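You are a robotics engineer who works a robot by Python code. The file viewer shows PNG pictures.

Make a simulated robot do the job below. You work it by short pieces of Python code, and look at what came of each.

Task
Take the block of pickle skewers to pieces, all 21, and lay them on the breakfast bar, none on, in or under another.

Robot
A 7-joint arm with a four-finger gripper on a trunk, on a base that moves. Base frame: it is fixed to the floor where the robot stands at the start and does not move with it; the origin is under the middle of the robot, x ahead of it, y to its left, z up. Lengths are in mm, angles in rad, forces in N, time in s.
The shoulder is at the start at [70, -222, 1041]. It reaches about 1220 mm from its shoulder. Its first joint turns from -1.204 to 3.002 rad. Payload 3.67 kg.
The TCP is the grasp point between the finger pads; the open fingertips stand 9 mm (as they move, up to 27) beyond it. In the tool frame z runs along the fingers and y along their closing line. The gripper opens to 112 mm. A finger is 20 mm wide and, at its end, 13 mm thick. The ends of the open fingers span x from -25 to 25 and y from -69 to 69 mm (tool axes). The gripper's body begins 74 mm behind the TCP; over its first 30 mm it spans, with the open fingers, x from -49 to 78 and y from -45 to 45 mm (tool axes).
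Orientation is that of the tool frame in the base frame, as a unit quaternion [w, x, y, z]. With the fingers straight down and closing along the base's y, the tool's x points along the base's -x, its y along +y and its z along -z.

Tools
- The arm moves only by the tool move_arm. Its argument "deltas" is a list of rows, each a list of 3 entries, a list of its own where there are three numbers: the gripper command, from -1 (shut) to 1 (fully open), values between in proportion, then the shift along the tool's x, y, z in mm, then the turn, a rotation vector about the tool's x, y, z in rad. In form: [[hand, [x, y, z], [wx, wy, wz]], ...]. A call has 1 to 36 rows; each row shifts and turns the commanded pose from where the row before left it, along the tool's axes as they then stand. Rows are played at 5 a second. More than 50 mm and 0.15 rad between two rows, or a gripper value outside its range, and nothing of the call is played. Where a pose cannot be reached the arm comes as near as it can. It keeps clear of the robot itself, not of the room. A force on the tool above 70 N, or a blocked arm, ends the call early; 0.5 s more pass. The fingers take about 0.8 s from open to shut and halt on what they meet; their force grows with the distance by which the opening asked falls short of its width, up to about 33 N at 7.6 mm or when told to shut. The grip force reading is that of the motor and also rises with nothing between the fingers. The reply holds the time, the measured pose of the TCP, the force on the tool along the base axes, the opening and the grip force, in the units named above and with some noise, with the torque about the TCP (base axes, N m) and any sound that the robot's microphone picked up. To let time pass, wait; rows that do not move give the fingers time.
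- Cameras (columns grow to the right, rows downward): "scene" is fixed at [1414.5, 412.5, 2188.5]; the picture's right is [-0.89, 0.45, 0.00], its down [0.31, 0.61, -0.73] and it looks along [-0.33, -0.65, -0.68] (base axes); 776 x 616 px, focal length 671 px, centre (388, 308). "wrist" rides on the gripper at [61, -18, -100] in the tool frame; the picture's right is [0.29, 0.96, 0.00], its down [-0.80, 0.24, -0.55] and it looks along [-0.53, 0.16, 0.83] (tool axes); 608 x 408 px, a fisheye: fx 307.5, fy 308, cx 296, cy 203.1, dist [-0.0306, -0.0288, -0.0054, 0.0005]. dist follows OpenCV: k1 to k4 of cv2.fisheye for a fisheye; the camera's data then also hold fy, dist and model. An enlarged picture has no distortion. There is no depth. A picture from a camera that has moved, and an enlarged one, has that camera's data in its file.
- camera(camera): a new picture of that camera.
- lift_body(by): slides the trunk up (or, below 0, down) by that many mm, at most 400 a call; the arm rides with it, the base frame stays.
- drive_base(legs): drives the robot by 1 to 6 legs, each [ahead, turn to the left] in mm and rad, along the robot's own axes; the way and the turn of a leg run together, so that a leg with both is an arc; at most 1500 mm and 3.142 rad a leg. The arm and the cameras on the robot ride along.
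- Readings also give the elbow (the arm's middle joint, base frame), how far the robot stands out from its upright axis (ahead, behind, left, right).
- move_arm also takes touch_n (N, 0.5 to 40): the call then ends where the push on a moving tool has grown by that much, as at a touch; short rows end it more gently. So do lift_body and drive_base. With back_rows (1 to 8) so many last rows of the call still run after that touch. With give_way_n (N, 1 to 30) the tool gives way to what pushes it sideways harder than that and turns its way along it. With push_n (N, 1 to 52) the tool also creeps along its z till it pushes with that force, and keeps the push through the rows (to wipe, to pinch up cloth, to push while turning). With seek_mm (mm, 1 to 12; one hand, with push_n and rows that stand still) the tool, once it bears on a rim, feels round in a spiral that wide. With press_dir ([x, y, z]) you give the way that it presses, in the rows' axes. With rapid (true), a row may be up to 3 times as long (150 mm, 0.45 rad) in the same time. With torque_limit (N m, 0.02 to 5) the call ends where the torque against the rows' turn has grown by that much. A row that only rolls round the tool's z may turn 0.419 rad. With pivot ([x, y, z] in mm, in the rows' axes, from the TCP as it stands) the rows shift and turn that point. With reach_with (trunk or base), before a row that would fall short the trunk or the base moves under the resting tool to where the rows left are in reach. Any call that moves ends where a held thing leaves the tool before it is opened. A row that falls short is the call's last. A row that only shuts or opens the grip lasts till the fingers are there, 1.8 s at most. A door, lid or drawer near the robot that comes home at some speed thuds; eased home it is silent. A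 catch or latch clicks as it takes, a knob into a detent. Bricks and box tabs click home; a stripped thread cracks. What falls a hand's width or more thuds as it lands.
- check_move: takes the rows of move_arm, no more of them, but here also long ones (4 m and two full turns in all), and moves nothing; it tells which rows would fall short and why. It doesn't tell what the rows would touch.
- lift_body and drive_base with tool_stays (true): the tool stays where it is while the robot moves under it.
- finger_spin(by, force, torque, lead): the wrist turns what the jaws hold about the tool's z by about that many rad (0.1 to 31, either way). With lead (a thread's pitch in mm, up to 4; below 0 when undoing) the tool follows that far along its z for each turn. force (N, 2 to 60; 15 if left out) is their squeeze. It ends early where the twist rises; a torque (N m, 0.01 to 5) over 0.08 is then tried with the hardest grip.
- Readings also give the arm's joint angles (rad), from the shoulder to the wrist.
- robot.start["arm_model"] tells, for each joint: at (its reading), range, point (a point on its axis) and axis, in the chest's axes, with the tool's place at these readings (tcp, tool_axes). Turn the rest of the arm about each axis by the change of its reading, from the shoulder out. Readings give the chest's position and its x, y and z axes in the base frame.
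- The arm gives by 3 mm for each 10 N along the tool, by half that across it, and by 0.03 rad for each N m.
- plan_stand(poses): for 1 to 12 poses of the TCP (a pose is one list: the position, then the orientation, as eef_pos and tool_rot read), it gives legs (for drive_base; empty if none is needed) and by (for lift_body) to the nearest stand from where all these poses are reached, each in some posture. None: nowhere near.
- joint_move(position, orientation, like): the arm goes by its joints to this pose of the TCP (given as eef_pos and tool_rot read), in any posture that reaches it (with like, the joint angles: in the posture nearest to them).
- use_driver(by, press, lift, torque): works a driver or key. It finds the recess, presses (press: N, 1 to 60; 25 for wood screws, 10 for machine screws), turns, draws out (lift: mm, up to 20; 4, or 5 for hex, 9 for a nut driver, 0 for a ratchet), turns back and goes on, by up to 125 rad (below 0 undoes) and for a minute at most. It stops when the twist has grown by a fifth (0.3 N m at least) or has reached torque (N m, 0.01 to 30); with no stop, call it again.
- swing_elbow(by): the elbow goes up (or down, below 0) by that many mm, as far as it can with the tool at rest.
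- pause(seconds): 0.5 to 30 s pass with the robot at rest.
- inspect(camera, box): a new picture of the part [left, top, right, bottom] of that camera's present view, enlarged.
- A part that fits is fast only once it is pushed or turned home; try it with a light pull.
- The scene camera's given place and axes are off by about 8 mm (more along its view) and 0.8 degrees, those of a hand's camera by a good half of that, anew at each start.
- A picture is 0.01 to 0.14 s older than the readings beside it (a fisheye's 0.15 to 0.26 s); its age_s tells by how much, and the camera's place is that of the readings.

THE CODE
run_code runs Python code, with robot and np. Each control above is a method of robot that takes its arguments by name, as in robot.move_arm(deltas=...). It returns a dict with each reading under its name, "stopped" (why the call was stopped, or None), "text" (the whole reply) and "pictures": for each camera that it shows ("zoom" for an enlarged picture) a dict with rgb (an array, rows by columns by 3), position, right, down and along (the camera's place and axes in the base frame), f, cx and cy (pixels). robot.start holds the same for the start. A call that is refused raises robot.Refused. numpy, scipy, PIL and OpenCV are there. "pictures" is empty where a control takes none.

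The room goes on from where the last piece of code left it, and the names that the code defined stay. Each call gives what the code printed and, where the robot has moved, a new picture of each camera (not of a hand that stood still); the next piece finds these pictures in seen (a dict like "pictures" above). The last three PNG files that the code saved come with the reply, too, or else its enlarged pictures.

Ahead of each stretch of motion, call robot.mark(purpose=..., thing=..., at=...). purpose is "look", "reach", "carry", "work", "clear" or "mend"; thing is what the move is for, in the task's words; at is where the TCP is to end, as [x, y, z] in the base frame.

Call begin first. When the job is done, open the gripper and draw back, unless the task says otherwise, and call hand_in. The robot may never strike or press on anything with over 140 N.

Request:
begin()

```text
The code runs in /workdir/runs/start0.
time_s: 0.0
eef_pos: [632.4, 67.9, 1184.3]
tool_rot: [0.001, 0.0, 1.0, 0.0]
contact_force: [-0.8, -0.3, 0.0]
wrist_torque: [-0.02, 0.03, 0.01]
grip_width: 112.6
finger_force: 0.1
joint angles: [2.906, -0.11, 0.469, 1.658, -0.01, -1.225, 0.485]
elbow: [220.9, -148.8, 1532.7]
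trunk travel left (down, up): [-489.0, 351.0]
robot x, y, heading: [1.2, -0.6, 0.006]
stands out: [694.0, 280.0, 300.0, 300.0]
chest position: [1.3, 0.8, 1040.4]
chest axes: [[1.0, 0.0, -0.0001], [0.0, 1.0, 0.0001], [0.0001, -0.0001, 1.0]]
at 0 s; pictures: scene, wrist
```

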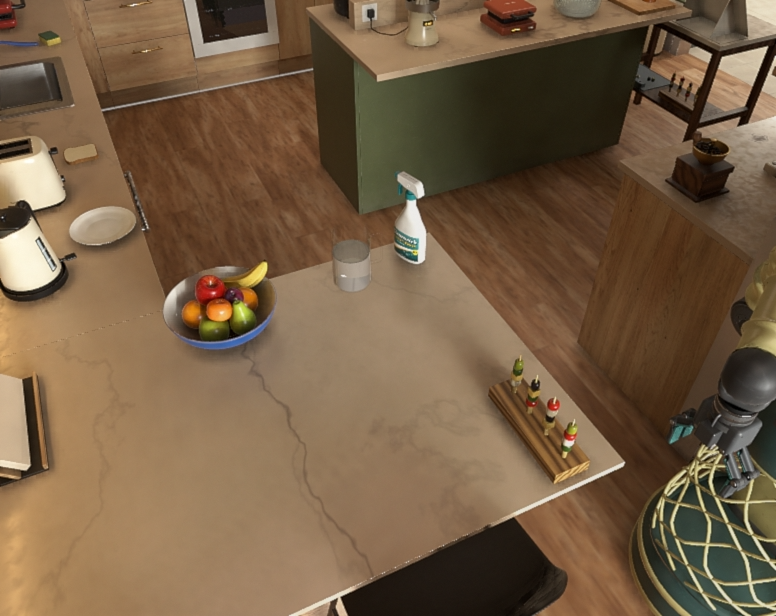

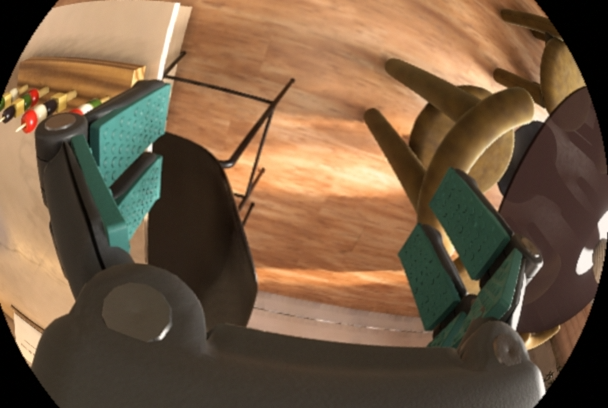

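```python
print(robot.start.keys())
print(robot.start['arm_model'])
r=robot.inspect(camera='scene', box=[470,340,630,500])
z=r['pictures']['zoom']; print({k:v for k,v in z.items() if k!='rgb'}, z['rgb'].shape)
r2=robot.inspect(camera='wrist', box=[0,40,180,160])
z=r2['pictures']['zoom']; print({k:v for k,v in z.items() if k!='rgb'}, z['rgb'].shape)
print({k:v for k,v in robot.start['pictures']['wrist'].items() if k!='rgb'})
print({k:v for k,v in robot.start['pictures']['scene'].items() if k!='rgb'})
```

```text
dict_keys(['stopped', 'text', 'time_s', 'eef_pos', 'tool_rot', 'contact_force', 'wrist_torque', 'grip_width', 'finger_force', 'joint angles', 'elbow', 'trunk travel left (down, up)', 'robot x, y, heading', 'stands out', 'chest position', 'chest axes', 'pictures', 'arm_model'])
{'at': [2.90667, -0.10943, 0.46949, 1.65789, -0.01117, -1.22522, 0.48485], 'range': [[-1.15192, 2.96706], [-0.40143, 2.56563], [-2.56563, 2.56563], [0.03491, 2.51327], [-2.86234, 2.86234], [-2.00713, 2.00713], [-3.00197, 3.00197]], 'point': [[69.9, -136.0, 0.1], [69.9, -221.3, 0.1], [105.9, -204.3, 150.9], [221.4, -148.0, 493.5], [360.4, -75.3, 475.8], [632.2, 67.8, 365.2], [632.2, 67.8, 310.2]], 'axis': [[0.0, -1.0, 0.0001], [0.9725, 0.0, -0.2327], [0.2313, 0.1094, 0.9667], [-0.4627, 0.8865, 0.0104], [0.8324, 0.4385, -0.3388], [0.4661, -0.8848, 0.0002], [0.0, -0.0002, -1.0]], 'slides': [False, False, False, False, False, False, False], 'tcp': [632.2, 67.8, 143.7], 'tool_axes': [[-1.0, 0.0, 0.0], [0.0, 1.0, -0.0002], [0.0, -0.0002, -1.0]]}
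{'position': array([1414.5,  412.5, 2188.5]), 'right': array([-0.8942,  0.4477,  0.    ]), 'down': array([ 0.3061,  0.6114, -0.7297]), 'along': array([-0.3267, -0.6525, -0.6838]), 'f': 2583.3, 'cx': -235.7, 'cy': -123.2, 'age_s': 0.088} (616, 776, 3)
{'position': array([ 571.5,   48.2, 1283.2]), 'right': array([-2.874e-01,  9.578e-01,  7.000e-04]), 'down': array([0.798 , 0.2391, 0.5532]), 'along': array([ 0.5296,  0.1595, -0.8331]), 'f': 304.7, 'cx': 653.2, 'cy': 653.2, 'age_s': 0.178} (608, 608, 3)
{'position': array([ 571.5,   48.2, 1283.2]), 'right': array([-2.874e-01,  9.578e-01,  7.000e-04]), 'down': array([0.798 , 0.2391, 0.5532]), 'along': array([ 0.5296,  0.1595, -0.8331]), 'f': 307.5, 'cx': 296.0, 'cy': 203.1, 'fy': 308.0, 'dist': array([-0.0306, -0.0288, -0.0054,  0.0005]), 'model': 'fisheye', 'age_s': 0.178}
{'position': array([1414.5,  412.5, 2188.5]), 'right': array([-0.8942,  0.4477,  0.    ]), 'down': array([ 0.3061,  0.6114, -0.7297]), 'along': array([-0.3267, -0.6525, -0.6838]), 'f': 671.0, 'cx': 388.0, 'cy': 308.0, 'age_s': 0.088}
at 0 s; pictures: 002_zoom.png, 003_zoom.png
```

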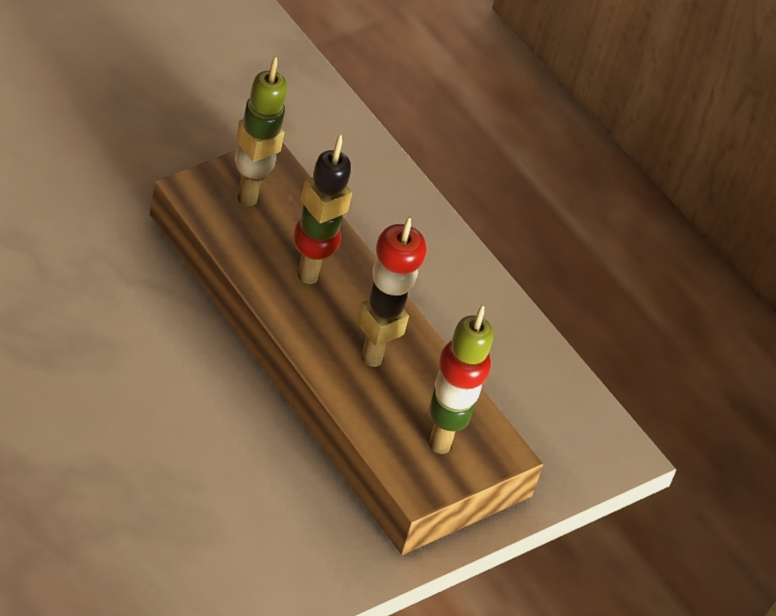

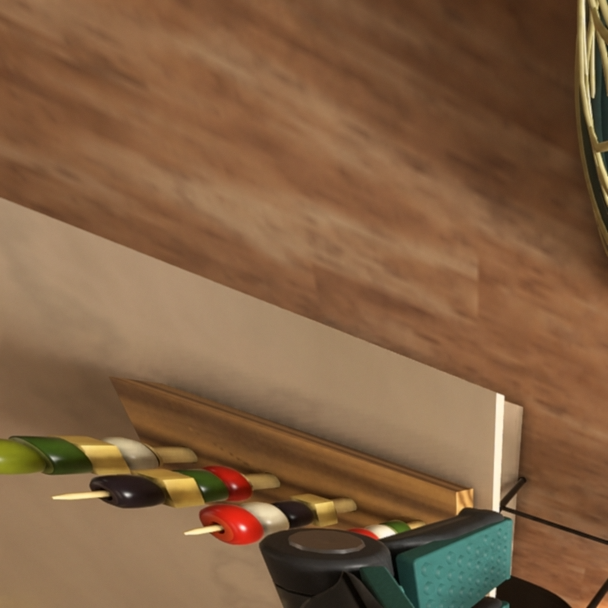

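```python
import cv2
from PIL import Image
from scipy.spatial.transform import Rotation as Rot
def ray(p,u,v):
    if p.get('model')=='fisheye':
        K=np.array([[p['f'],0,p['cx']],[0,p['fy'],p['cy']],[0,0,1]])
        x,y=cv2.fisheye.undistortPoints(np.array([[[u,v]]],float),K,np.array(p['dist'],float)).ravel()
    else:
        x=(u-p['cx'])/p['f']; y=(v-p['cy'])/p['f']
    d=np.array(p['right'])*x+np.array(p['down'])*y+np.array(p['along'])
    return np.array(p['position'],float), d/np.linalg.norm(d)
def proj(p,P):
    P=np.atleast_2d(np.array(P,float))-p['position']
    c=np.stack([P@p['right'],P@p['down'],P@p['along']],1)
    if p.get('model')=='fisheye':
        K=np.array([[p['f'],0,p['cx']],[0,p['fy'],p['cy']],[0,0,1]])
        return cv2.fisheye.projectPoints(c[None],np.zeros(3),np.zeros(3),K,np.array(p['dist'],float))[0][0]
    return np.stack([c[:,0]/c[:,2]*p['f']+p['cx'],c[:,1]/c[:,2]*p['f']+p['cy']],1)
def onz(p,u,v,z):
    o,d=ray(p,u,v); return o+d*(z-o[2])/d[2]
def tri(*obs):
    A=np.zeros((3,3));b=np.zeros(3);rs=[]
    for p,u,v in obs:
        o,d=ray(p,u,v);M=np.eye(3)-np.outer(d,d);A+=M;b+=M@o;rs.append((o,M))
    X=np.linalg.solve(A,b)
    return X,[round(float(np.linalg.norm(M@(X-o))),1) for o,M in rs]
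S0=r['pictures']['zoom']; W0=r2['pictures']['zoom']
np.set_printoptions(precision=1,suppress=True)
for n,a,b in [('tip2',(339.5,135),(52,497)),('tip3',(408.5,218),(185,534)),('base1',(247,203),(192,456)),('base2',(308,279),(275,481)),('base3',(372,361),(352,505)),('corner',(676,469),(496,393)),('blk',(542,464),(456,490)),('blk far',(284,143),(110,377))]:
    print(n,tri((S0,*a),(W0,*b)))
Sa=robot.inspect(camera='scene', box=[485,345,565,425])['pictures']['zoom']
Sb=robot.inspect(camera='scene', box=[525,390,605,470])['pictures']['zoom']
Wa=robot.inspect(camera='wrist', box=[0,70,110,140])['pictures']['zoom']
```

```text
tip2 (array([ 695.9, -300.1, 1080.4]), [7.2, 7.2])
tip3 (array([ 698. , -232.6, 1081.7]), [7.4, 7.4])
base1 (array([ 694.8, -363.2,  952.2]), [7.1, 7.1])
base2 (array([ 696. , -296.6,  953.5]), [7.5, 7.5])
base3 (array([ 697.8, -229.6,  955.4]), [7.3, 7.3])
corner (array([ 570.6, -104.2,  930.6]), [6.4, 6.4])
blk (array([ 654.7, -128.7,  958.1]), [6.7, 6.7])
blk far (array([ 647.9, -392.8,  955.8]), [5.7, 5.7])
at 0 s; pictures: 004_zoom.png, 005_zoom.png, 006_zoom.png
```

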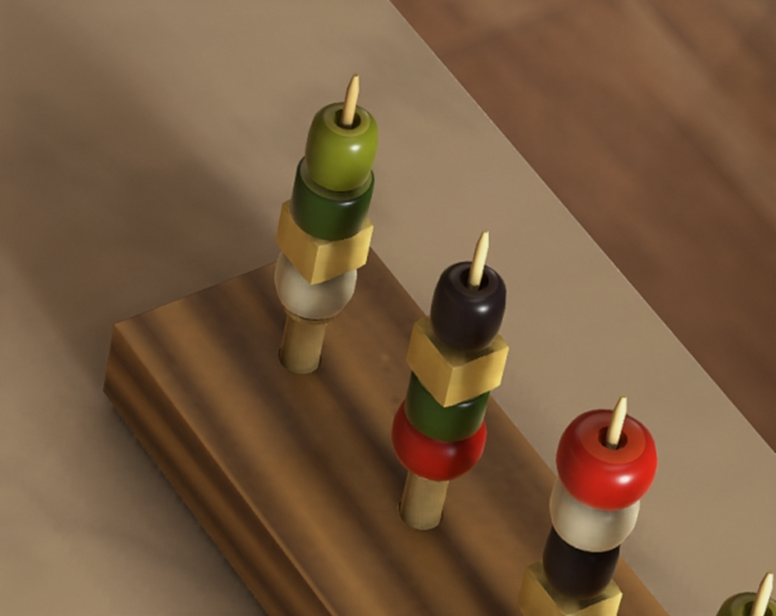

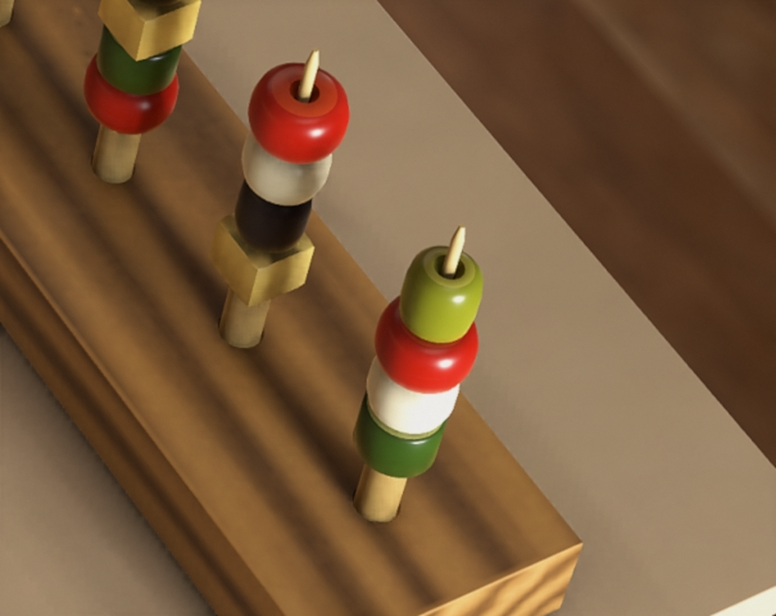

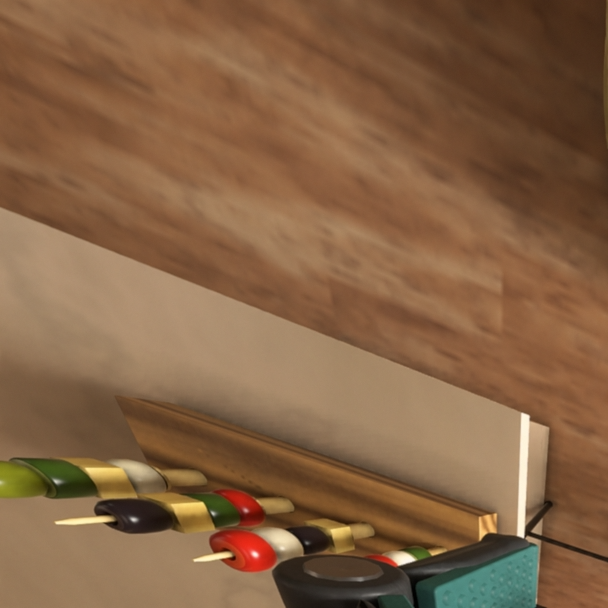

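```python
G0=robot.inspect(camera='scene', box=[656,385,776,505])['pictures']['zoom']
G1=robot.inspect(camera='wrist', box=[20,50,220,290])['pictures']['zoom']
G2=robot.inspect(camera='wrist', box=[380,150,560,360])['pictures']['zoom']
for g in (G0,G1,G2): print({k:v for k,v in g.items() if k!='rgb'})
```

```text
{'position': array([1414.5,  412.5, 2188.5]), 'right': array([-0.9,  0.4,  0. ]), 'down': array([ 0.3,  0.6, -0.7]), 'along': array([-0.3, -0.7, -0.7]), 'f': 3444.4, 'cx': -1215.7, 'cy': -395.3, 'age_s': 0.088}
{'position': array([ 571.5,   48.2, 1283.2]), 'right': array([-0.3,  1. ,  0. ]), 'down': array([0.8, 0.2, 0.6]), 'along': array([ 0.5,  0.2, -0.8]), 'f': 232.1, 'cx': 497.6, 'cy': 497.6, 'age_s': 0.178}
{'position': array([ 571.5,   48.2, 1283.2]), 'right': array([-0.3,  1. ,  0. ]), 'down': array([0.8, 0.2, 0.6]), 'along': array([ 0.5,  0.2, -0.8]), 'f': 443.4, 'cx': -126.2, 'cy': 143.6, 'age_s': 0.178}
at 0 s; pictures: 007_zoom.png, 008_zoom.png, 009_zoom.png
```

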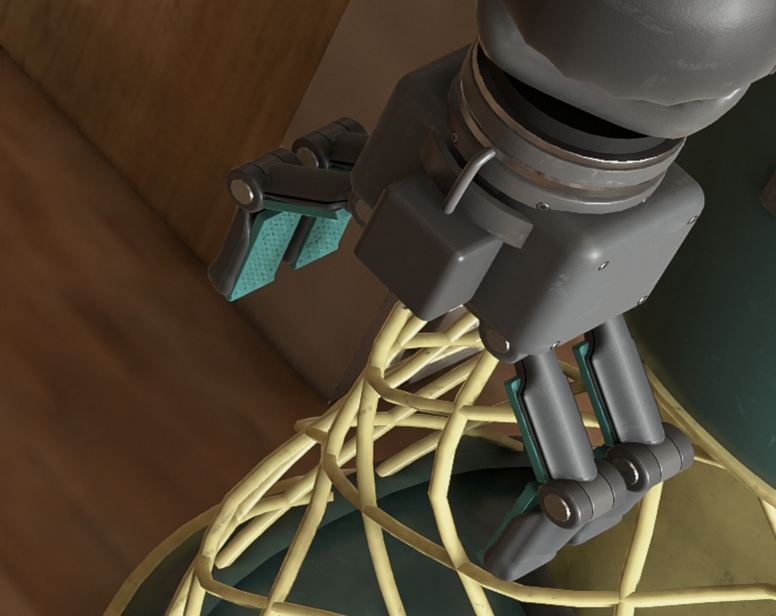

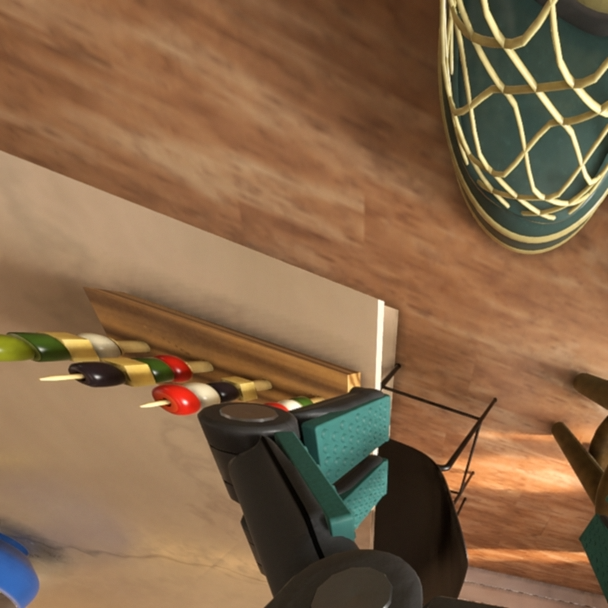

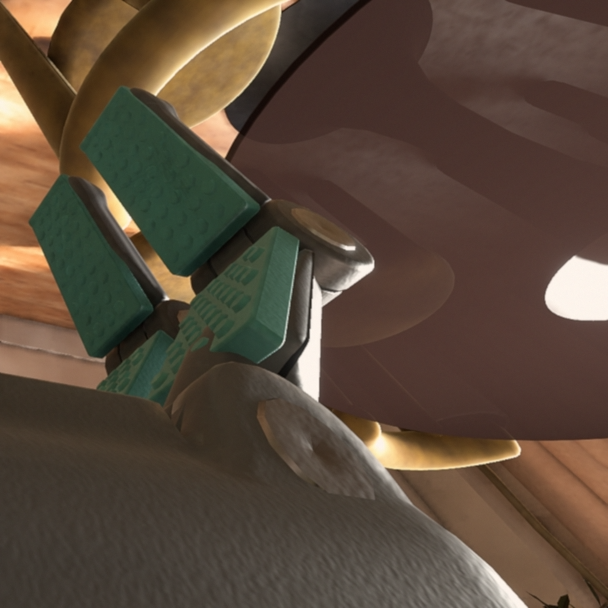

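```python
def q2R(q): return Rot.from_quat([q[1],q[2],q[3],q[0]]).as_matrix()
def R2q(R):
    q=Rot.from_matrix(R).as_quat(); return [float(q[3]),float(q[0]),float(q[1]),float(q[2])]
st=robot.start
R0=q2R(st['tool_rot']);P0=np.array(st['eef_pos'])
print(st['tool_rot'],st['eef_pos'])
def tool_on_y(p,u,v,y,R=R0,P=P0):
    o,d=ray(p,u,v);o=R.T@(o-P);d=R.T@d
    return o+d*(y-o[1])/d[1]
for n,uv in [('near tip out',(122,87)),('near tip in',(80,146)),('near base in',(175,274)),('near base out',(250,205)),('far tip in',(62,177)),('far tip out',(29,222)),('far base out',(90,355)),('far base in',(142,305))]:
    print('R',n,tool_on_y(G2,*uv,56.3))
for n,uv in [('near tip out',(389,397)),('near tip in',(389,438)),('near base in',(325,483)),('near base out',(316,428)),('far tip in',(387,460)),('far tip out',(387,490)),('far base out',(352,530))]:
    print('L',n,tool_on_y(G1,*uv,-56.3))
c=robot.camera(camera='wrist'); print(c.keys(), c['text'])
im=c['pictures']['wrist']['rgb']
Image.fromarray(im).resize((1520,1020),Image.LANCZOS).save('w.png')
```

```text
[0.001, 0.0, 1.0, 0.0] [632.4, 67.9, 1184.3]
R near tip out [30.4 56.3  4.3]
R near tip in [10.7 56.3  5.1]
R near base in [ 11.7  56.3 -41.1]
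R near base out [ 30.9  56.3 -41.8]
R far tip in [ 0.  56.3  4. ]
R far tip out [-19.8  56.3   5.2]
R far base out [-18.2  56.3 -40.5]
R far base in [  1.3  56.3 -40.8]
L near tip out [ 31.2 -56.3   1.2]
L near tip in [ 12.9 -56.3   3.1]
L near base in [ 16.1 -56.3 -43. ]
L near base out [ 32.3 -56.3 -43.7]
L far tip in [  2.3 -56.3   1.7]
L far tip out [-16.  -56.3   3.4]
L far base out [-12.8 -56.3 -31. ]
dict_keys(['stopped', 'text', 'taken', 'pictures']) taken
at 0 s; pictures: w.png
```

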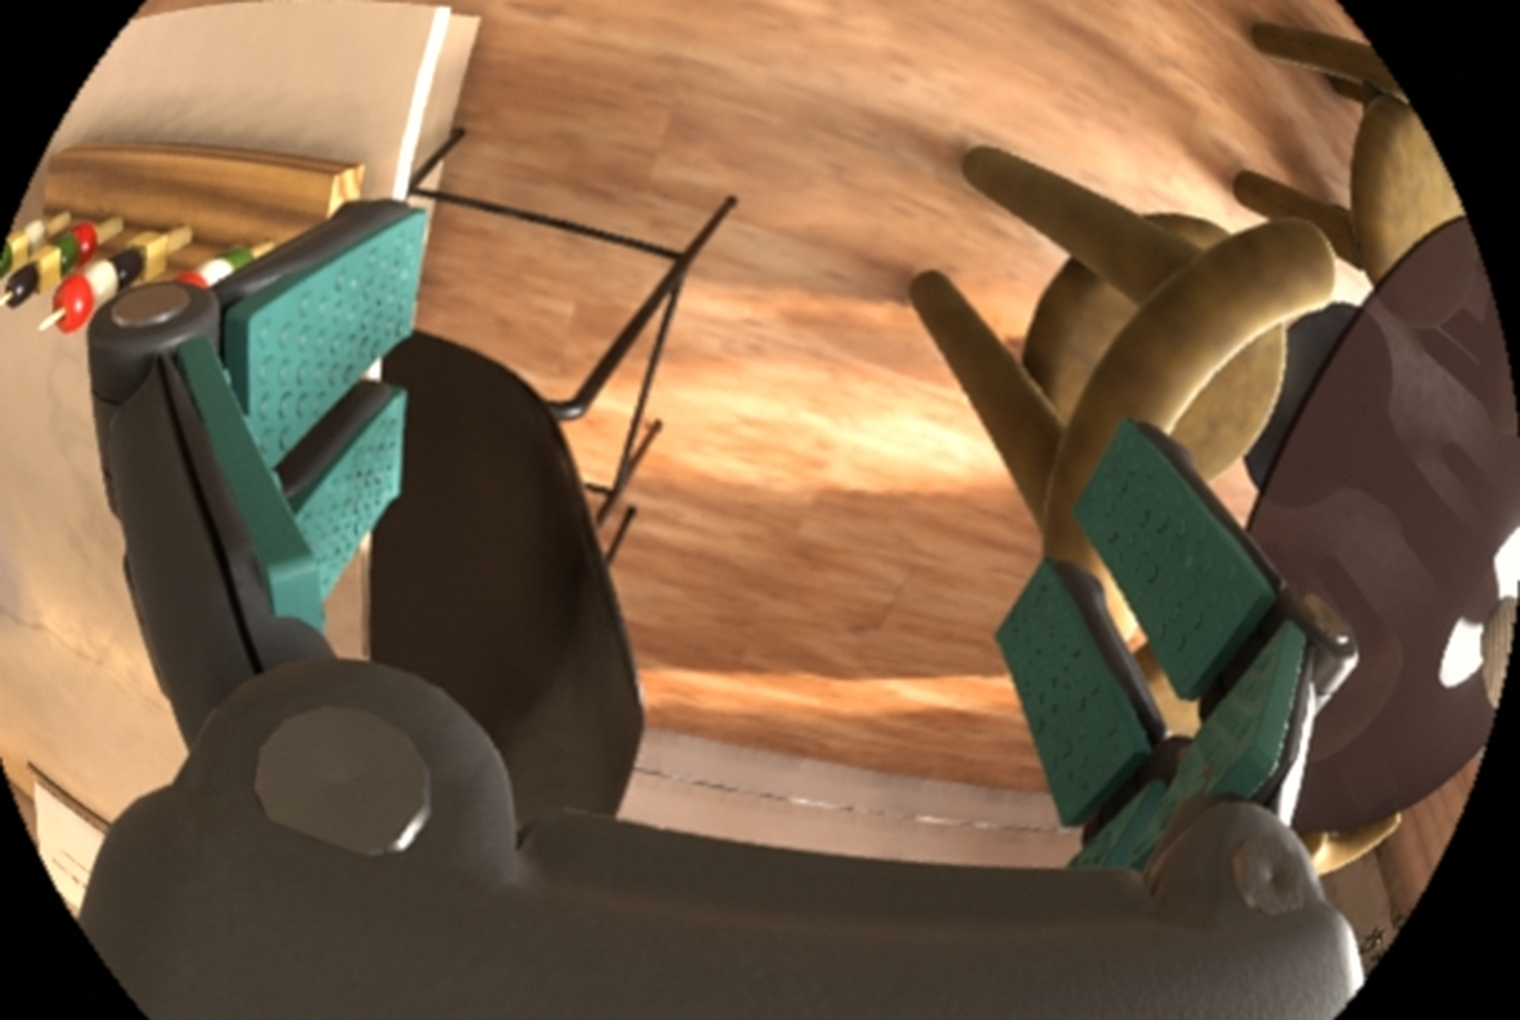

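```python
C1=robot.inspect(camera='wrist', box=[80,75,180,215])['pictures']['zoom']
C2=robot.inspect(camera='wrist', box=[392,160,520,290])['pictures']['zoom']
C3=robot.inspect(camera='wrist', box=[392,215,500,340])['pictures']['zoom']
sc=robot.start['pictures']['scene']
for n,uv in [('spray',(410,258)),('glass',(352,282)),('bowl',(222,335)),('corner',(624,463)),('corner2',(429,233)),('edge',(300,612))]:
    print(n,onz(sc,*uv,930))
```

```text
spray [ 657.1 -953.9  930. ]
glass [ 856.6 -931.8  930. ]
bowl [1250.1 -891.   930. ]
corner [ 572.2 -109.9  930. ]
corner2 [  546.1 -1036.7   930. ]
edge [1326.7 -126.2  930. ]
at 0 s; pictures: 011_zoom.png, 012_zoom.png, 013_zoom.png
```

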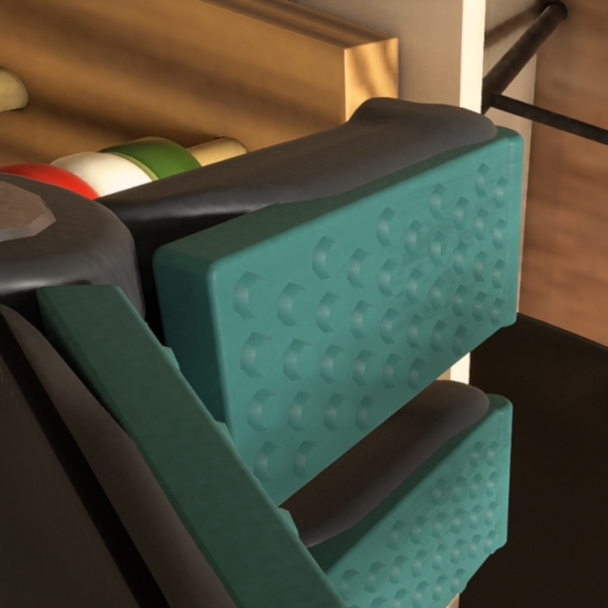

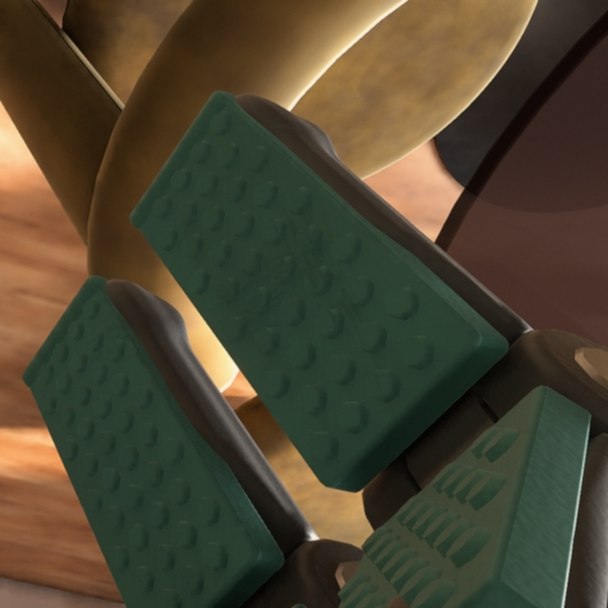

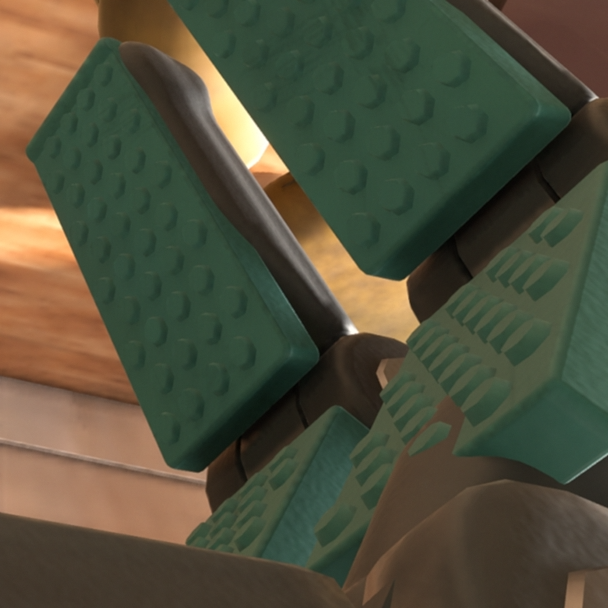

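```python
from scipy.optimize import least_squares
def camM(p): 
    M=np.stack([p['right'],p['down'],p['along']],1); U,_,V=np.linalg.svd(M); return U@V
def nxy(p,u,v):
    o,d=ray(p,u,v); c=np.linalg.solve(np.stack([p['right'],p['down'],p['along']],1),d); return c/np.linalg.norm(c)
def isscene(p): return p['position'][2]>2000
Mtc=R0.T@camM(W0); ttc=R0.T@(W0['position']-P0); print(ttc)
CAL={'w':np.zeros(6),'s':np.zeros(6)}
def truecam(p,cal=None):
    c=(cal or CAL)['s' if isscene(p) else 'w']; M=camM(p)
    return p['position']+M@c[:3], M@Rot.from_rotvec(c[3:]).as_matrix()
def fix(p):
    o,M=truecam(p); q=dict(p); q.update(position=o,right=M[:,0],down=M[:,1],along=M[:,2]); return q
OBS=[]  # (pic,name,u,v)
TOBS=[] # (pic,R,P,(sx,which,sy,w,zkey),u,v)
for n,a,b in [('tip2',(339.5,135),(52,497)),('tip3',(408.5,218),(185,534)),('corner',(676,469),(496,393)),('blk',(542,464),(456,490)),('blkfar',(284,143),(110,377))]:
    OBS+= [(S0,n,*a),(W0,n,*b)]
OBS+=[(Sa,'tip1',355,75),(Sa,'tip2',485.5,232),(Sa,'tip3',624,398),(Sb,'tip3',316,51),(Sb,'tip4',462,227),(Sb,'blk',582,544),(C1,'blk',345,48),(C1,'blkbot',398,37),(S0,'blkbot',533,496)]
w0=112.6
for p,k,uv in [(C1,(1,'o',-1),(523,137)),(C1,(1,'i',-1),(517,320)),(C1,(-1,'i',-1),(513,402)),(C1,(-1,'o',-1),(507,543)),
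               (C2,(1,'o',1),(216,90)),(C2,(1,'i',1),(129,219)),(C2,(-1,'i',1),(89,275)),(C2,(-1,'o',1),(22,377))]:
    TOBS.append((p,R0,P0,(*k,w0,'open'),*uv))
def bundle(verbose=True):
    names=sorted({o[1] for o in OBS if len({tuple(np.round(q[0]['position']/10)) for q in OBS if q[1]==o[1]})>1})
    zk=sorted({t[3][4] for t in TOBS})
    X0=[tri(*[(fix(p),u,v) for p,n,u,v in OBS if n==nm])[0] for nm in names]
    ob=[(p,names.index(n),nxy(p,u,v)) for p,n,u,v in OBS if n in names]
    tb=[(p,R,P,k,nxy(p,u,v)) for p,R,P,k,u,v in TOBS]
    def res(x):
        cal={'w':x[:6],'s':x[6:12]}; xo,xi,dy=x[12:15]; zz=dict(zip(zk,x[15:15+len(zk)])); X=x[15+len(zk):].reshape(-1,3); out=[]
        def one(p,Pw,d):
            o,M=truecam(p,cal); c=M.T@(Pw-o); L=np.linalg.norm(c); s=np.hypot(0.5,L*1.0/p['f'])
            return (c-d*L)/s
        for p,i,d in ob: out+=list(one(p,X[i],d))
        for p,R,P,(sx,wh,sy,w,z),d in tb: out+=list(one(p,P+R@np.array([sx*(xo if wh=='o' else xi),sy*(w/2+dy),zz[z]]),d))
        out+=list(x[:3]/4)+list(x[3:6]/0.008)+list(x[6:9]/8)+list(x[9:12]/0.014)+[(xo-24.5)/0.7,(xi-5.5)/0.7,dy/0.7,(zz['open']-8.5)/1]
        return np.array(out)
    x0=np.concatenate([CAL['w'],CAL['s'],[25,5,0],[9 if k=='open' else 25 for k in zk],np.ravel(X0)])
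    s=least_squares(res,x0,x_scale='jac',loss='soft_l1',f_scale=2); x=s.x
    CAL['w']=x[:6];CAL['s']=x[6:12]
    X=dict(zip(names,x[15+len(zk):].reshape(-1,3)))
    sd=np.sqrt(np.diag(np.linalg.inv(s.jac.T@s.jac)))
    if verbose:
        print('w',Mtc@x[:3],np.degrees(x[3:6]).round(2).tolist(),'s',x[6:9],np.degrees(x[9:12]).round(2).tolist(),'pad',x[12:15],dict(zip(zk,x[15:].round(1))))
        for i,n in enumerate(names): print(n,X[n],sd[15+len(zk)+3*i:][:3])
        rr=np.linalg.norm(res(x)[:3*(len(ob)+len(tb))].reshape(-1,3),axis=1); print(rr)
    return X
X=bundle()
for n,p,uv in [('jointL c',robot.start['pictures']['wrist'],(60,122)),('jointL out',robot.start['pictures']['wrist'],(36,130)),('baseL c',robot.start['pictures']['wrist'],(137,311)),('jointR c',G2,(325,229)),('jointR out',G2,(372,255))]:
    o,d=ray(fix(p),*uv);o=R0.T@(o-P0);d=R0.T@d; print(n,o+d*(27-o[0])/d[0])
```

```text
[ 60.7 -19.7 -99. ]
w [-5.2  0.2  3.6] [-0.29, 0.08, -0.16] s [-0.9  7.3 -0.5] [-0.39, -0.12, 0.36] pad [25.   5.1  0.2] {'open': np.float64(8.3)}
blk [ 665.2 -124.5  946.3] [2.3 3.2 6.4]
blkbot [ 665.1 -123.4  915.7] [2.4 3.4 7.1]
blkfar [ 659.  -383.2  949.7] [2.9 4.4 5.7]
corner [ 578.  -102.5  911.6] [2.6 3.8 9.5]
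tip2 [ 704.9 -292.1 1074.8] [2.4 3.1 4. ]
tip3 [ 706.9 -225.8 1075.4] [2.4 2.8 3.9]
[0.5 0.5 0.7 0.6 0.2 0.3 0.4 0.9 0.5 1.3 0.4 0.3 0.3 0.3 0.4 0.1 0.2 0.3
 0.4 0.5 0.3 0.1 0.3 0.3 0.4]
jointL c [ 27.  -68.4 -41.7]
jointL out [ 27.  -72.4 -47.7]
baseL c [ 27.  -28.3 -78.8]
jointR c [ 27.   67.2 -42.3]
jointR out [ 27.   71.9 -46.7]
at 0 s; pictures: none, as the robot has not moved
```

```python
RD=np.diag([-1.,1.,-1.])
STATE={'P':P0.copy(),'R':RD.copy(),'g':1.0}
def gw(w): return float(np.clip(w/56.0-1,-1,1))
def rows_from(poses):
    P,R=STATE['P'],STATE['R']; rows=[]
    for Pn,Rn,g in poses:
        rows.append([float(g),[float(v) for v in R.T@(Pn-P)],[float(v) for v in Rot.from_matrix(R.T@Rn).as_rotvec()]]); P,R=Pn,Rn
    return rows
def path(pts,rad=30,R=None,g=None,vmax=42,amax=14,rspan=(0,1),gspan=(0,1),slow=None,wmax=0.13):
    """flowing path through corner points (rounded); speeds in mm per row. slow(P)->speed limit"""
    pts=[STATE['P']]+[np.array(p,float) for p in pts]
    rads=rad if isinstance(rad,(list,tuple)) else [rad]*(len(pts)-2)
    C=[pts[0]]
    for i in range(1,len(pts)-1):
        a,b,c=pts[i-1:i+2]; la,lc=np.linalg.norm(b-C[-1]),np.linalg.norm(c-b)
        r1=min(rads[i-1],la); r2=min(rads[i-1],lc if i==len(pts)-2 else lc/2)
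        s=b+(a-b)/np.linalg.norm(a-b)*r1; e=b+(c-b)/lc*r2
        for t in np.linspace(0,1,20): C.append((1-t)**2*s+2*t*(1-t)*b+t*t*e)
    C.append(pts[-1]); C=np.array(C); S=np.r_[0,np.cumsum(np.linalg.norm(np.diff(C,axis=0),axis=1))]; L=S[-1]
    at=lambda s: np.array([np.interp(s,S,C[:,k]) for k in range(3)])
    R0_=STATE['R']; rv=np.zeros(3) if R is None else Rot.from_matrix(R0_.T@R).as_rotvec()
    sm=lambda f,sp: (lambda t:t*t*(3-2*t))(np.clip((f-sp[0])/(sp[1]-sp[0]),0,1))
    N=600; ss=np.linspace(0,L,N); ds=L/(N-1)
    v=np.array([min(vmax,slow(at(s))) if slow else vmax for s in ss],float)
    da=np.abs(np.gradient(sm(ss/L,rspan)*np.linalg.norm(rv),ds)); v=np.minimum(v,wmax/np.maximum(da,1e-9))
    v[0]=v[-1]=0
    for i in range(1,N): v[i]=min(v[i],np.sqrt(v[i-1]**2+2*amax*ds))
    for i in range(N-2,-1,-1): v[i]=min(v[i],np.sqrt(v[i+1]**2+2*amax*ds))
    T=np.r_[0,np.cumsum(2*ds/(v[1:]+v[:-1]))]; n=int(np.ceil(T[-1])); out=[]; g0=STATE['g']; g1=g0 if g is None else g
    for k in range(1,n+1):
        s=np.interp(k/n*T[-1],T,ss); f=s/L
        out.append((at(s),R0_@Rot.from_rotvec(rv*sm(f,rspan)).as_matrix(),g0+(g1-g0)*sm(f,gspan)))
    return out
LAST={}
def play(poses,quiet=False,**kw):
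    global LAST
    r=robot.move_arm(deltas=rows_from(poses),**kw); LAST=r
    STATE['P'],STATE['R'],STATE['g']=poses[-1][0].copy(),poses[-1][1].copy(),poses[-1][2]
    err=np.array(r['eef_pos'])-STATE['P']; re=Rot.from_matrix(q2R(r['tool_rot'])@STATE['R'].T).as_rotvec()
    if not quiet: print(len(poses),'rows t',r['time_s'],'pos',r['eef_pos'],'err',err,'rerr(mrad)',re*1000,'F',r['contact_force'],'w',r['grip_width'],'ff',r['finger_force'],'stop',r['stopped'],{k:v for k,v in r.items() if 'sound' in k or 'heard' in k or 'mean' in k})
    return r
robot.mark(purpose='reach',thing='green olive on top of the nearest skewer',at=[709,-159,1062])
ps=path([[709,-159,1165],[709,-159,1125]],rad=35,R=RD,g=gw(42),gspan=(0,0.7))
print(robot.check_move(deltas=rows_from(ps))['text'])
r=play(ps); print(r['text'])
W1=robot.inspect(camera='wrist', box=[190,60,400,270])['pictures']['zoom']
W1b=robot.inspect(camera='wrist', box=[30,20,240,230])['pictures']['zoom']
S1=robot.inspect(camera='scene', box=[520,360,620,460])['pictures']['zoom']
```

```text
every row is in reach
10 rows t 2.6 pos [709.5, -157.6, 1125.5] err [0.5 1.4 0.5] rerr(mrad) [-2. -2.  0.] F [-0.4, 0.3, 0.2] w 43.2 ff 0.0 stop None {}
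time_s: 2.6
eef_pos: [709.5, -157.6, 1125.5]
tool_rot: [0.001, 0.0, 1.0, -0.001]
contact_force: [-0.4, 0.3, 0.2]
wrist_torque: [-0.05, 0.0, 0.01]
grip_width: 43.2
finger_force: 0.0
joint angles: [2.806, 0.113, 0.236, 1.712, -0.202, -1.134, 0.274]
elbow: [276.4, -273.6, 1517.9]
joints allow a turn about the tool's z of: [1.571, -4.014]
trunk travel left (down, up): [-489.0, 351.0]
robot x, y, heading: [1.2, -0.6, 0.006]
stands out: [768.0, 280.0, 300.0, 344.0]
chest position: [1.4, 0.7, 1040.6]
chest axes: [[1.0, -0.0001, -0.0002], [0.0001, 1.0, 0.0003], [0.0002, -0.0003, 1.0]]
at 3 s; pictures: scene, wrist, 016_zoom.png, 017_zoom.png, 018_zoom.png
```

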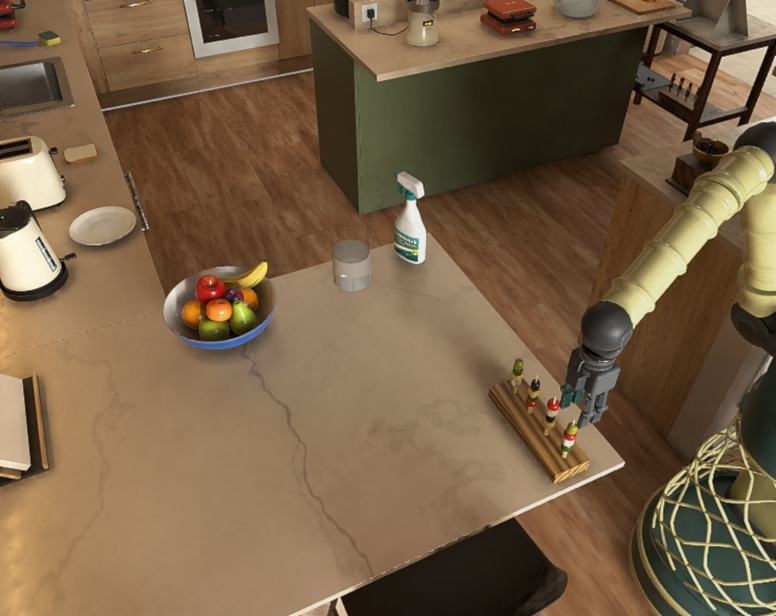

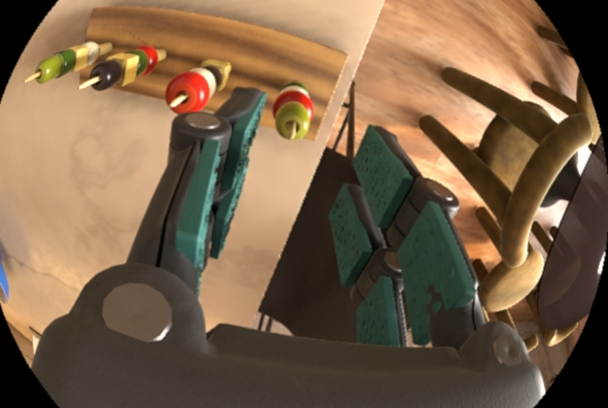

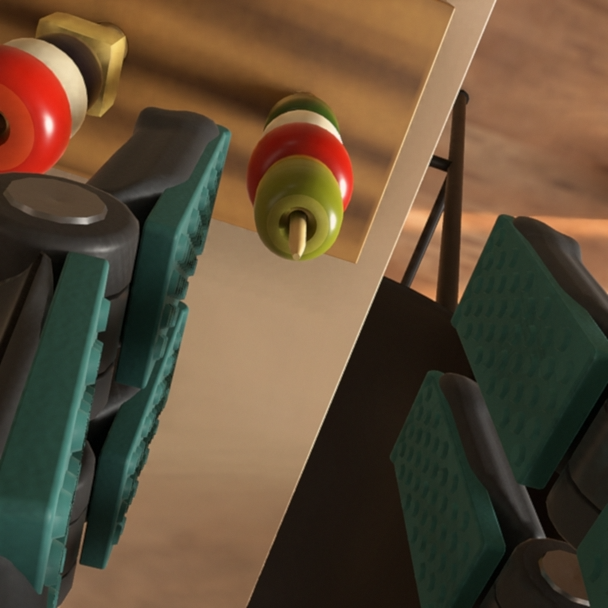

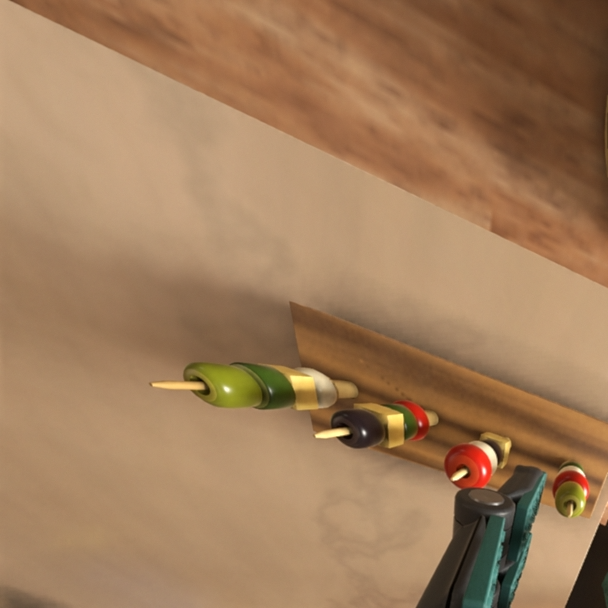

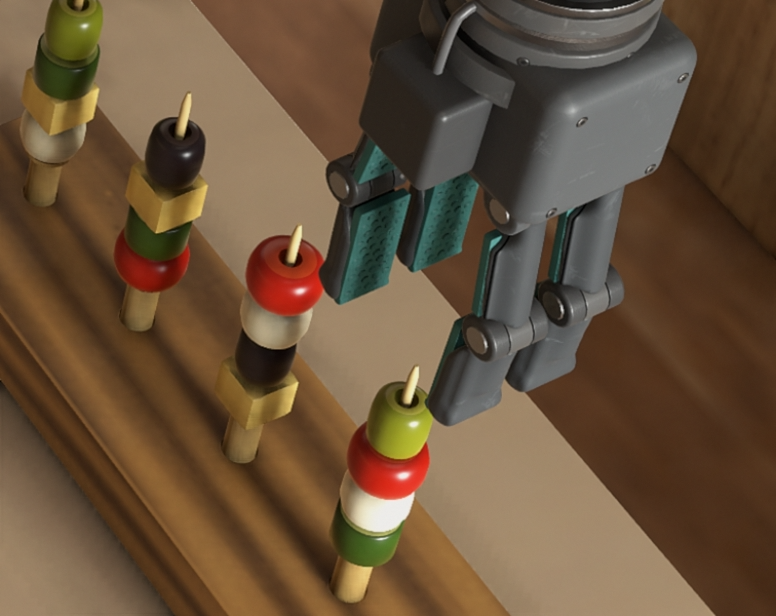

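```python
R1=q2R(r['tool_rot']);P1=np.array(r['eef_pos'])
print(R1.T@(W1['position']-P1), W1['position'],W1b['position'],r['pictures']['wrist']['position'] if r['pictures'] else None, seen['wrist']['position'])
OBS+=[(W1,'tip4',297,258),(W1,'blk',455,7),(W1,'blk2',355,262),(S0,'blk2',412,521),(W1b,'tip1',150,384),(W1b,'tip2',315,435),(W1b,'tip3',452,480),(W1b,'blkfar',289,301),(W1b,'blkfar2',315,432),(Sa,'blkfar2',115,325)]
OBS=[o for o in OBS if o[1]!='blkfar2']
for p,k,uv in [(W1,(1,'o',-1),(231,129)),(W1,(-1,'i',-1),(188,304)),
               (W1,(1,'o',1),(501,214)),(W1,(1,'i',1),(450,321)),(W1,(-1,'i',1),(429,370)),(W1,(-1,'o',1),(389,457)),
               (S1,(-1,'o',-1),(340,304)),(S1,(-1,'i',-1),(388,283)),(S1,(1,'i',-1),(413,272)),(S1,(1,'o',-1),(460,251))]:
    TOBS.append((p,R1,P1,(*k,43.2,'w43'),*uv))
X=bundle()
Wc=robot.inspect(camera='wrist', box=[150,45,330,150])['pictures']['zoom']
Wd=robot.inspect(camera='wrist', box=[72,38,175,100])['pictures']['zoom']
We=robot.inspect(camera='wrist', box=[22,36,115,90])['pictures']['zoom']
```

```text
[ 61.6 -20.  -99.5] [ 647.7 -177.4 1224.9] [ 647.7 -177.4 1224.9] None [ 647.7 -177.4 1224.9]
w [-4.1  0.1  4.2] [-0.9, -0.02, -0.26] s [ -4.8  11.1 -14.5] [-0.21, -0.25, 0.26] pad [25.2  5.1  0.4] {'open': np.float64(8.3), 'w43': np.float64(26.0)}
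blk [ 668.3 -124.9  945.3] [1.1 0.7 1.6]
blk2 [ 757.6 -127.3  947.4] [1.  0.8 1.9]
blkbot [ 668.4 -123.8  914.8] [1.4 1.2 2.3]
blkfar [ 662.1 -387.4  948.8] [1.4 2.7 3.6]
corner [ 581.  -102.7  911.4] [2.  1.6 3.3]
tip1 [ 706.1 -361.3 1073.9] [1.  1.9 2.3]
tip2 [ 707.5 -295.  1073.1] [0.7 1.3 1.9]
tip3 [ 709.6 -228.  1073.8] [0.6 0.7 1.6]
tip4 [ 711.2 -161.7 1073.7] [0.5 0.5 1.4]
[0.5 0.2 0.6 0.2 0.  0.1 0.6 1.  1.4 0.5 0.1 0.3 0.4 0.4 0.2 0.1 0.3 0.3
 0.3 0.2 0.3 0.1 0.1 0.2 0.1 0.6 2.5 0.5 0.5 0.4 0.6 0.5 0.3 0.3 0.7 0.8
 0.9 0.6 0.5 0.5 0.6 0.7 0.1 0.1 0.6]
at 3 s; pictures: 020_zoom.png, 021_zoom.png, 022_zoom.png
```

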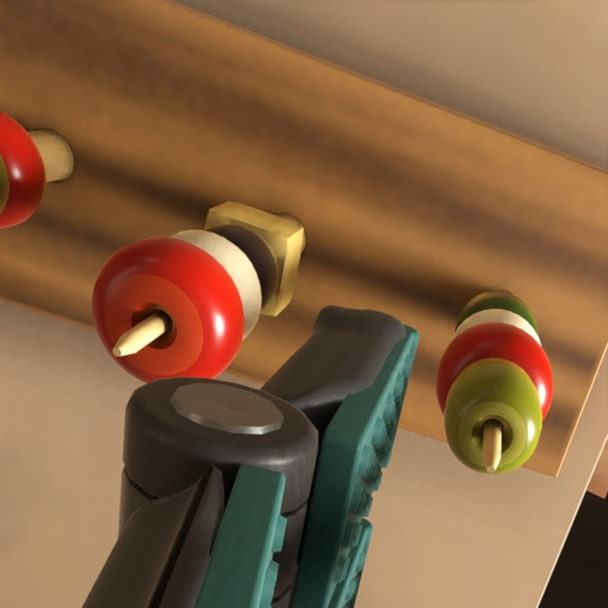

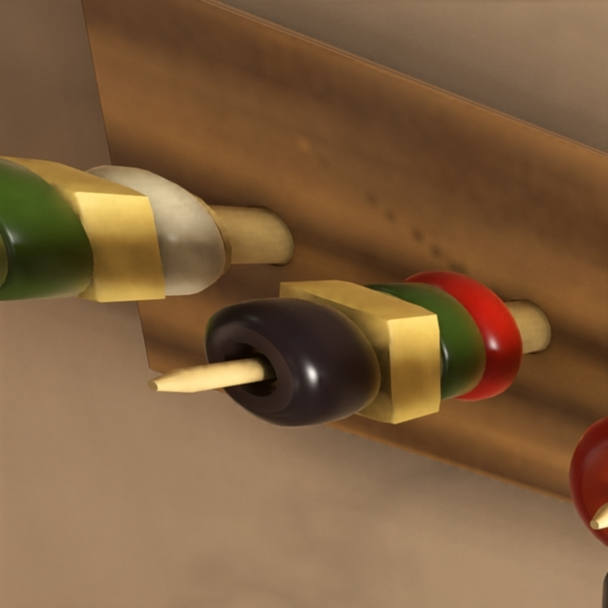

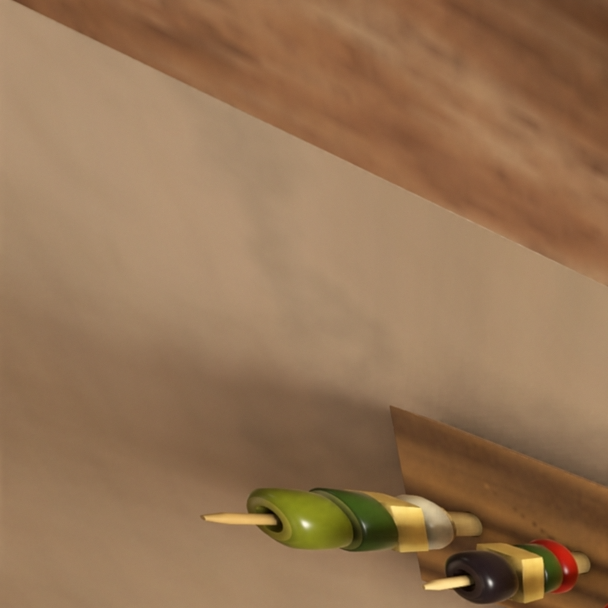

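```python
OBS=[o for o in OBS if not(o[1]=='blkfar' and o[0] is S0)]
OBS+=[(Wc,'tip3',116,352),(Wc,'tip4',491,470),(Wc,'blk2',556,477),(Wd,'tip2',152,386),(We,'tip1',202,517)]
X=bundle()
def onaxis(p,u,v,xy):
    o,d=ray(fix(p),u,v); t=((np.array(xy[:2])-o[:2])@d[:2])/(d[:2]@d[:2]); return o+t*d
def meas(n,p,k,L,Rr):
    a=onaxis(p,*L,X[k]);b=onaxis(p,*Rr,X[k]); print(n,'centre',(a+b)/2,'dia',round(np.linalg.norm((a-b)[:2]),1))
meas('4 top',Sb,'tip4',(424,264),(475,272))
meas('4 hole',Sb,'tip4',(434,266),(465,271))
meas('4 olive',Sb,'tip4',(401,290),(482,301))
meas('4 tomato',Sb,'tip4',(375,334),(478,349))
meas('4 mozz',Sb,'tip4',(367,384),(459,397))
meas('4 pickle',Sb,'tip4',(354,432),(439,447))
meas('4 base',Sb,'tip4',(355,501),(398,508))
meas('3 top',Sb,'tip3',(277,88),(336,97))
meas('3 tomato',Sb,'tip3',(248,106),(350,120))
meas('3 onion',Sb,'tip3',(242,156),(331,168))
meas('3 olive',Sb,'tip3',(235,206),(311,216))
meas('3 base',Sb,'tip3',(220,328),(263,335))
meas('2 top',Sa,'tip2',(452,279),(497,285))
meas('2 olive',Sa,'tip2',(431,300),(506,310))
meas('2 tomato',Sa,'tip2',(392,428),(487,440))
meas('1 top',Sa,'tip1',(325,117),(372,123))
meas('1 olive',Sa,'tip1',(305,142),(378,151))
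meas('1 pickle top',Sa,'tip1',(297,170),(374,180))
meas('1 onion',Sa,'tip1',(275,277),(357,286))
meas('1 base',Sa,'tip1',(280,356),(320,361))
for n,(p,bx) in {'a':(Sb,(330,210,510,530)),'b':(Sb,(195,40,375,360)),'c':(Sa,(360,220,540,540)),'d':(Sa,(240,60,420,380))}.items():
    k={'a':'tip4','b':'tip3','c':'tip2','d':'tip1'}[n]
    im=cv2.resize(p['rgb'][bx[1]:bx[3],bx[0]:bx[2]],None,fx=3,fy=3,interpolation=cv2.INTER_CUBIC)
    for z in range(945,1080,5):
        uv=(proj(fix(p),[X[k][0],X[k][1],z])[0]-bx[:2])*3; cv2.circle(im,tuple(int(a) for a in uv),2,(0,255,255),-1)
        if z%10==0: cv2.putText(im,str(z),(int(uv[0])+5,int(uv[1])+4),0,0.4,(0,255,255))
    globals()['im'+n]=im
Image.fromarray(np.hstack([ima,imb,imc,imd])).save('m.png')
```

```text
w [-4.5  0.3  4.3] [-0.74, -0.03, -0.27] s [ -4.4   6.1 -11. ] [-0.44, -0.25, 0.21] pad [25.1  5.1  0.3] {'open': np.float64(8.3), 'w43': np.float64(25.8)}
blk [ 668.  -125.   945.1] [1.  0.7 1.6]
blk2 [ 757.3 -127.2  947.5] [0.9 0.7 1.9]
blkbot [ 667.9 -124.   914.4] [1.3 1.2 2.3]
blkfar [ 662.4 -397.1  942.1] [1.6 6.  6.8]
corner [ 580.4 -102.9  910.7] [1.9 1.6 3.3]
tip1 [ 706.2 -360.9 1073.6] [0.8 1.7 2.1]
tip2 [ 707.8 -294.7 1073.4] [0.6 1.1 1.7]
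tip3 [ 709.5 -228.2 1073.6] [0.4 0.6 1.4]
tip4 [ 711.1 -161.8 1073.8] [0.4 0.4 1.3]
[0.4 0.4 0.5 0.3 0.  0.1 0.5 1.1 0.2 0.1 0.6 0.7 0.5 0.2 0.2 0.2 0.1 0.1
 0.2 0.4 0.5 0.  0.1 0.4 0.4 0.1 0.8 0.3 0.4 0.7 0.1 0.7 0.6 0.5 0.8 0.5
 0.4 0.4 0.6 0.8 0.9 0.8 0.6 0.6 0.4 0.8 0.4 0.3 0.8]
4 top centre [ 711.1 -161.7 1055.7] dia 13.1
4 hole centre [ 711.  -161.7 1055.5] dia 8.0
4 olive centre [ 711.1 -161.6 1043.5] dia 20.8
4 tomato centre [ 711.3 -161.8 1022.5] dia 26.8
4 mozz centre [ 711.  -161.5  999.9] dia 24.2
4 pickle centre [ 711.3 -161.8  976.3] dia 22.9
4 base centre [ 711.2 -161.9  944.4] dia 11.7
3 top centre [ 709.1 -227.6 1055.7] dia 15.9
3 tomato centre [ 709.6 -228.  1046.5] dia 27.5
3 onion centre [ 709.5 -227.9 1024.4] dia 24.2
3 olive centre [ 709.5 -228.1 1001.7] dia 20.9
3 base centre [ 709.4 -228.1  944.1] dia 12.2
2 top centre [ 707.6 -294.4 1051.4] dia 12.6
2 olive centre [ 707.8 -294.5 1041.2] dia 21.1
2 tomato centre [ 707.8 -294.5  982.2] dia 27.4
1 top centre [ 705.8 -360.5 1054.2] dia 13.6
1 olive centre [ 706.2 -360.8 1042.3] dia 21.3
1 pickle top centre [ 706.3 -360.9 1029.6] dia 22.6
1 onion centre [ 706.1 -360.6  980.8] dia 24.5
1 base centre [ 706.3 -360.9  943.9] dia 12.2
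at 3 s; pictures: none, as the robot has not moved
```

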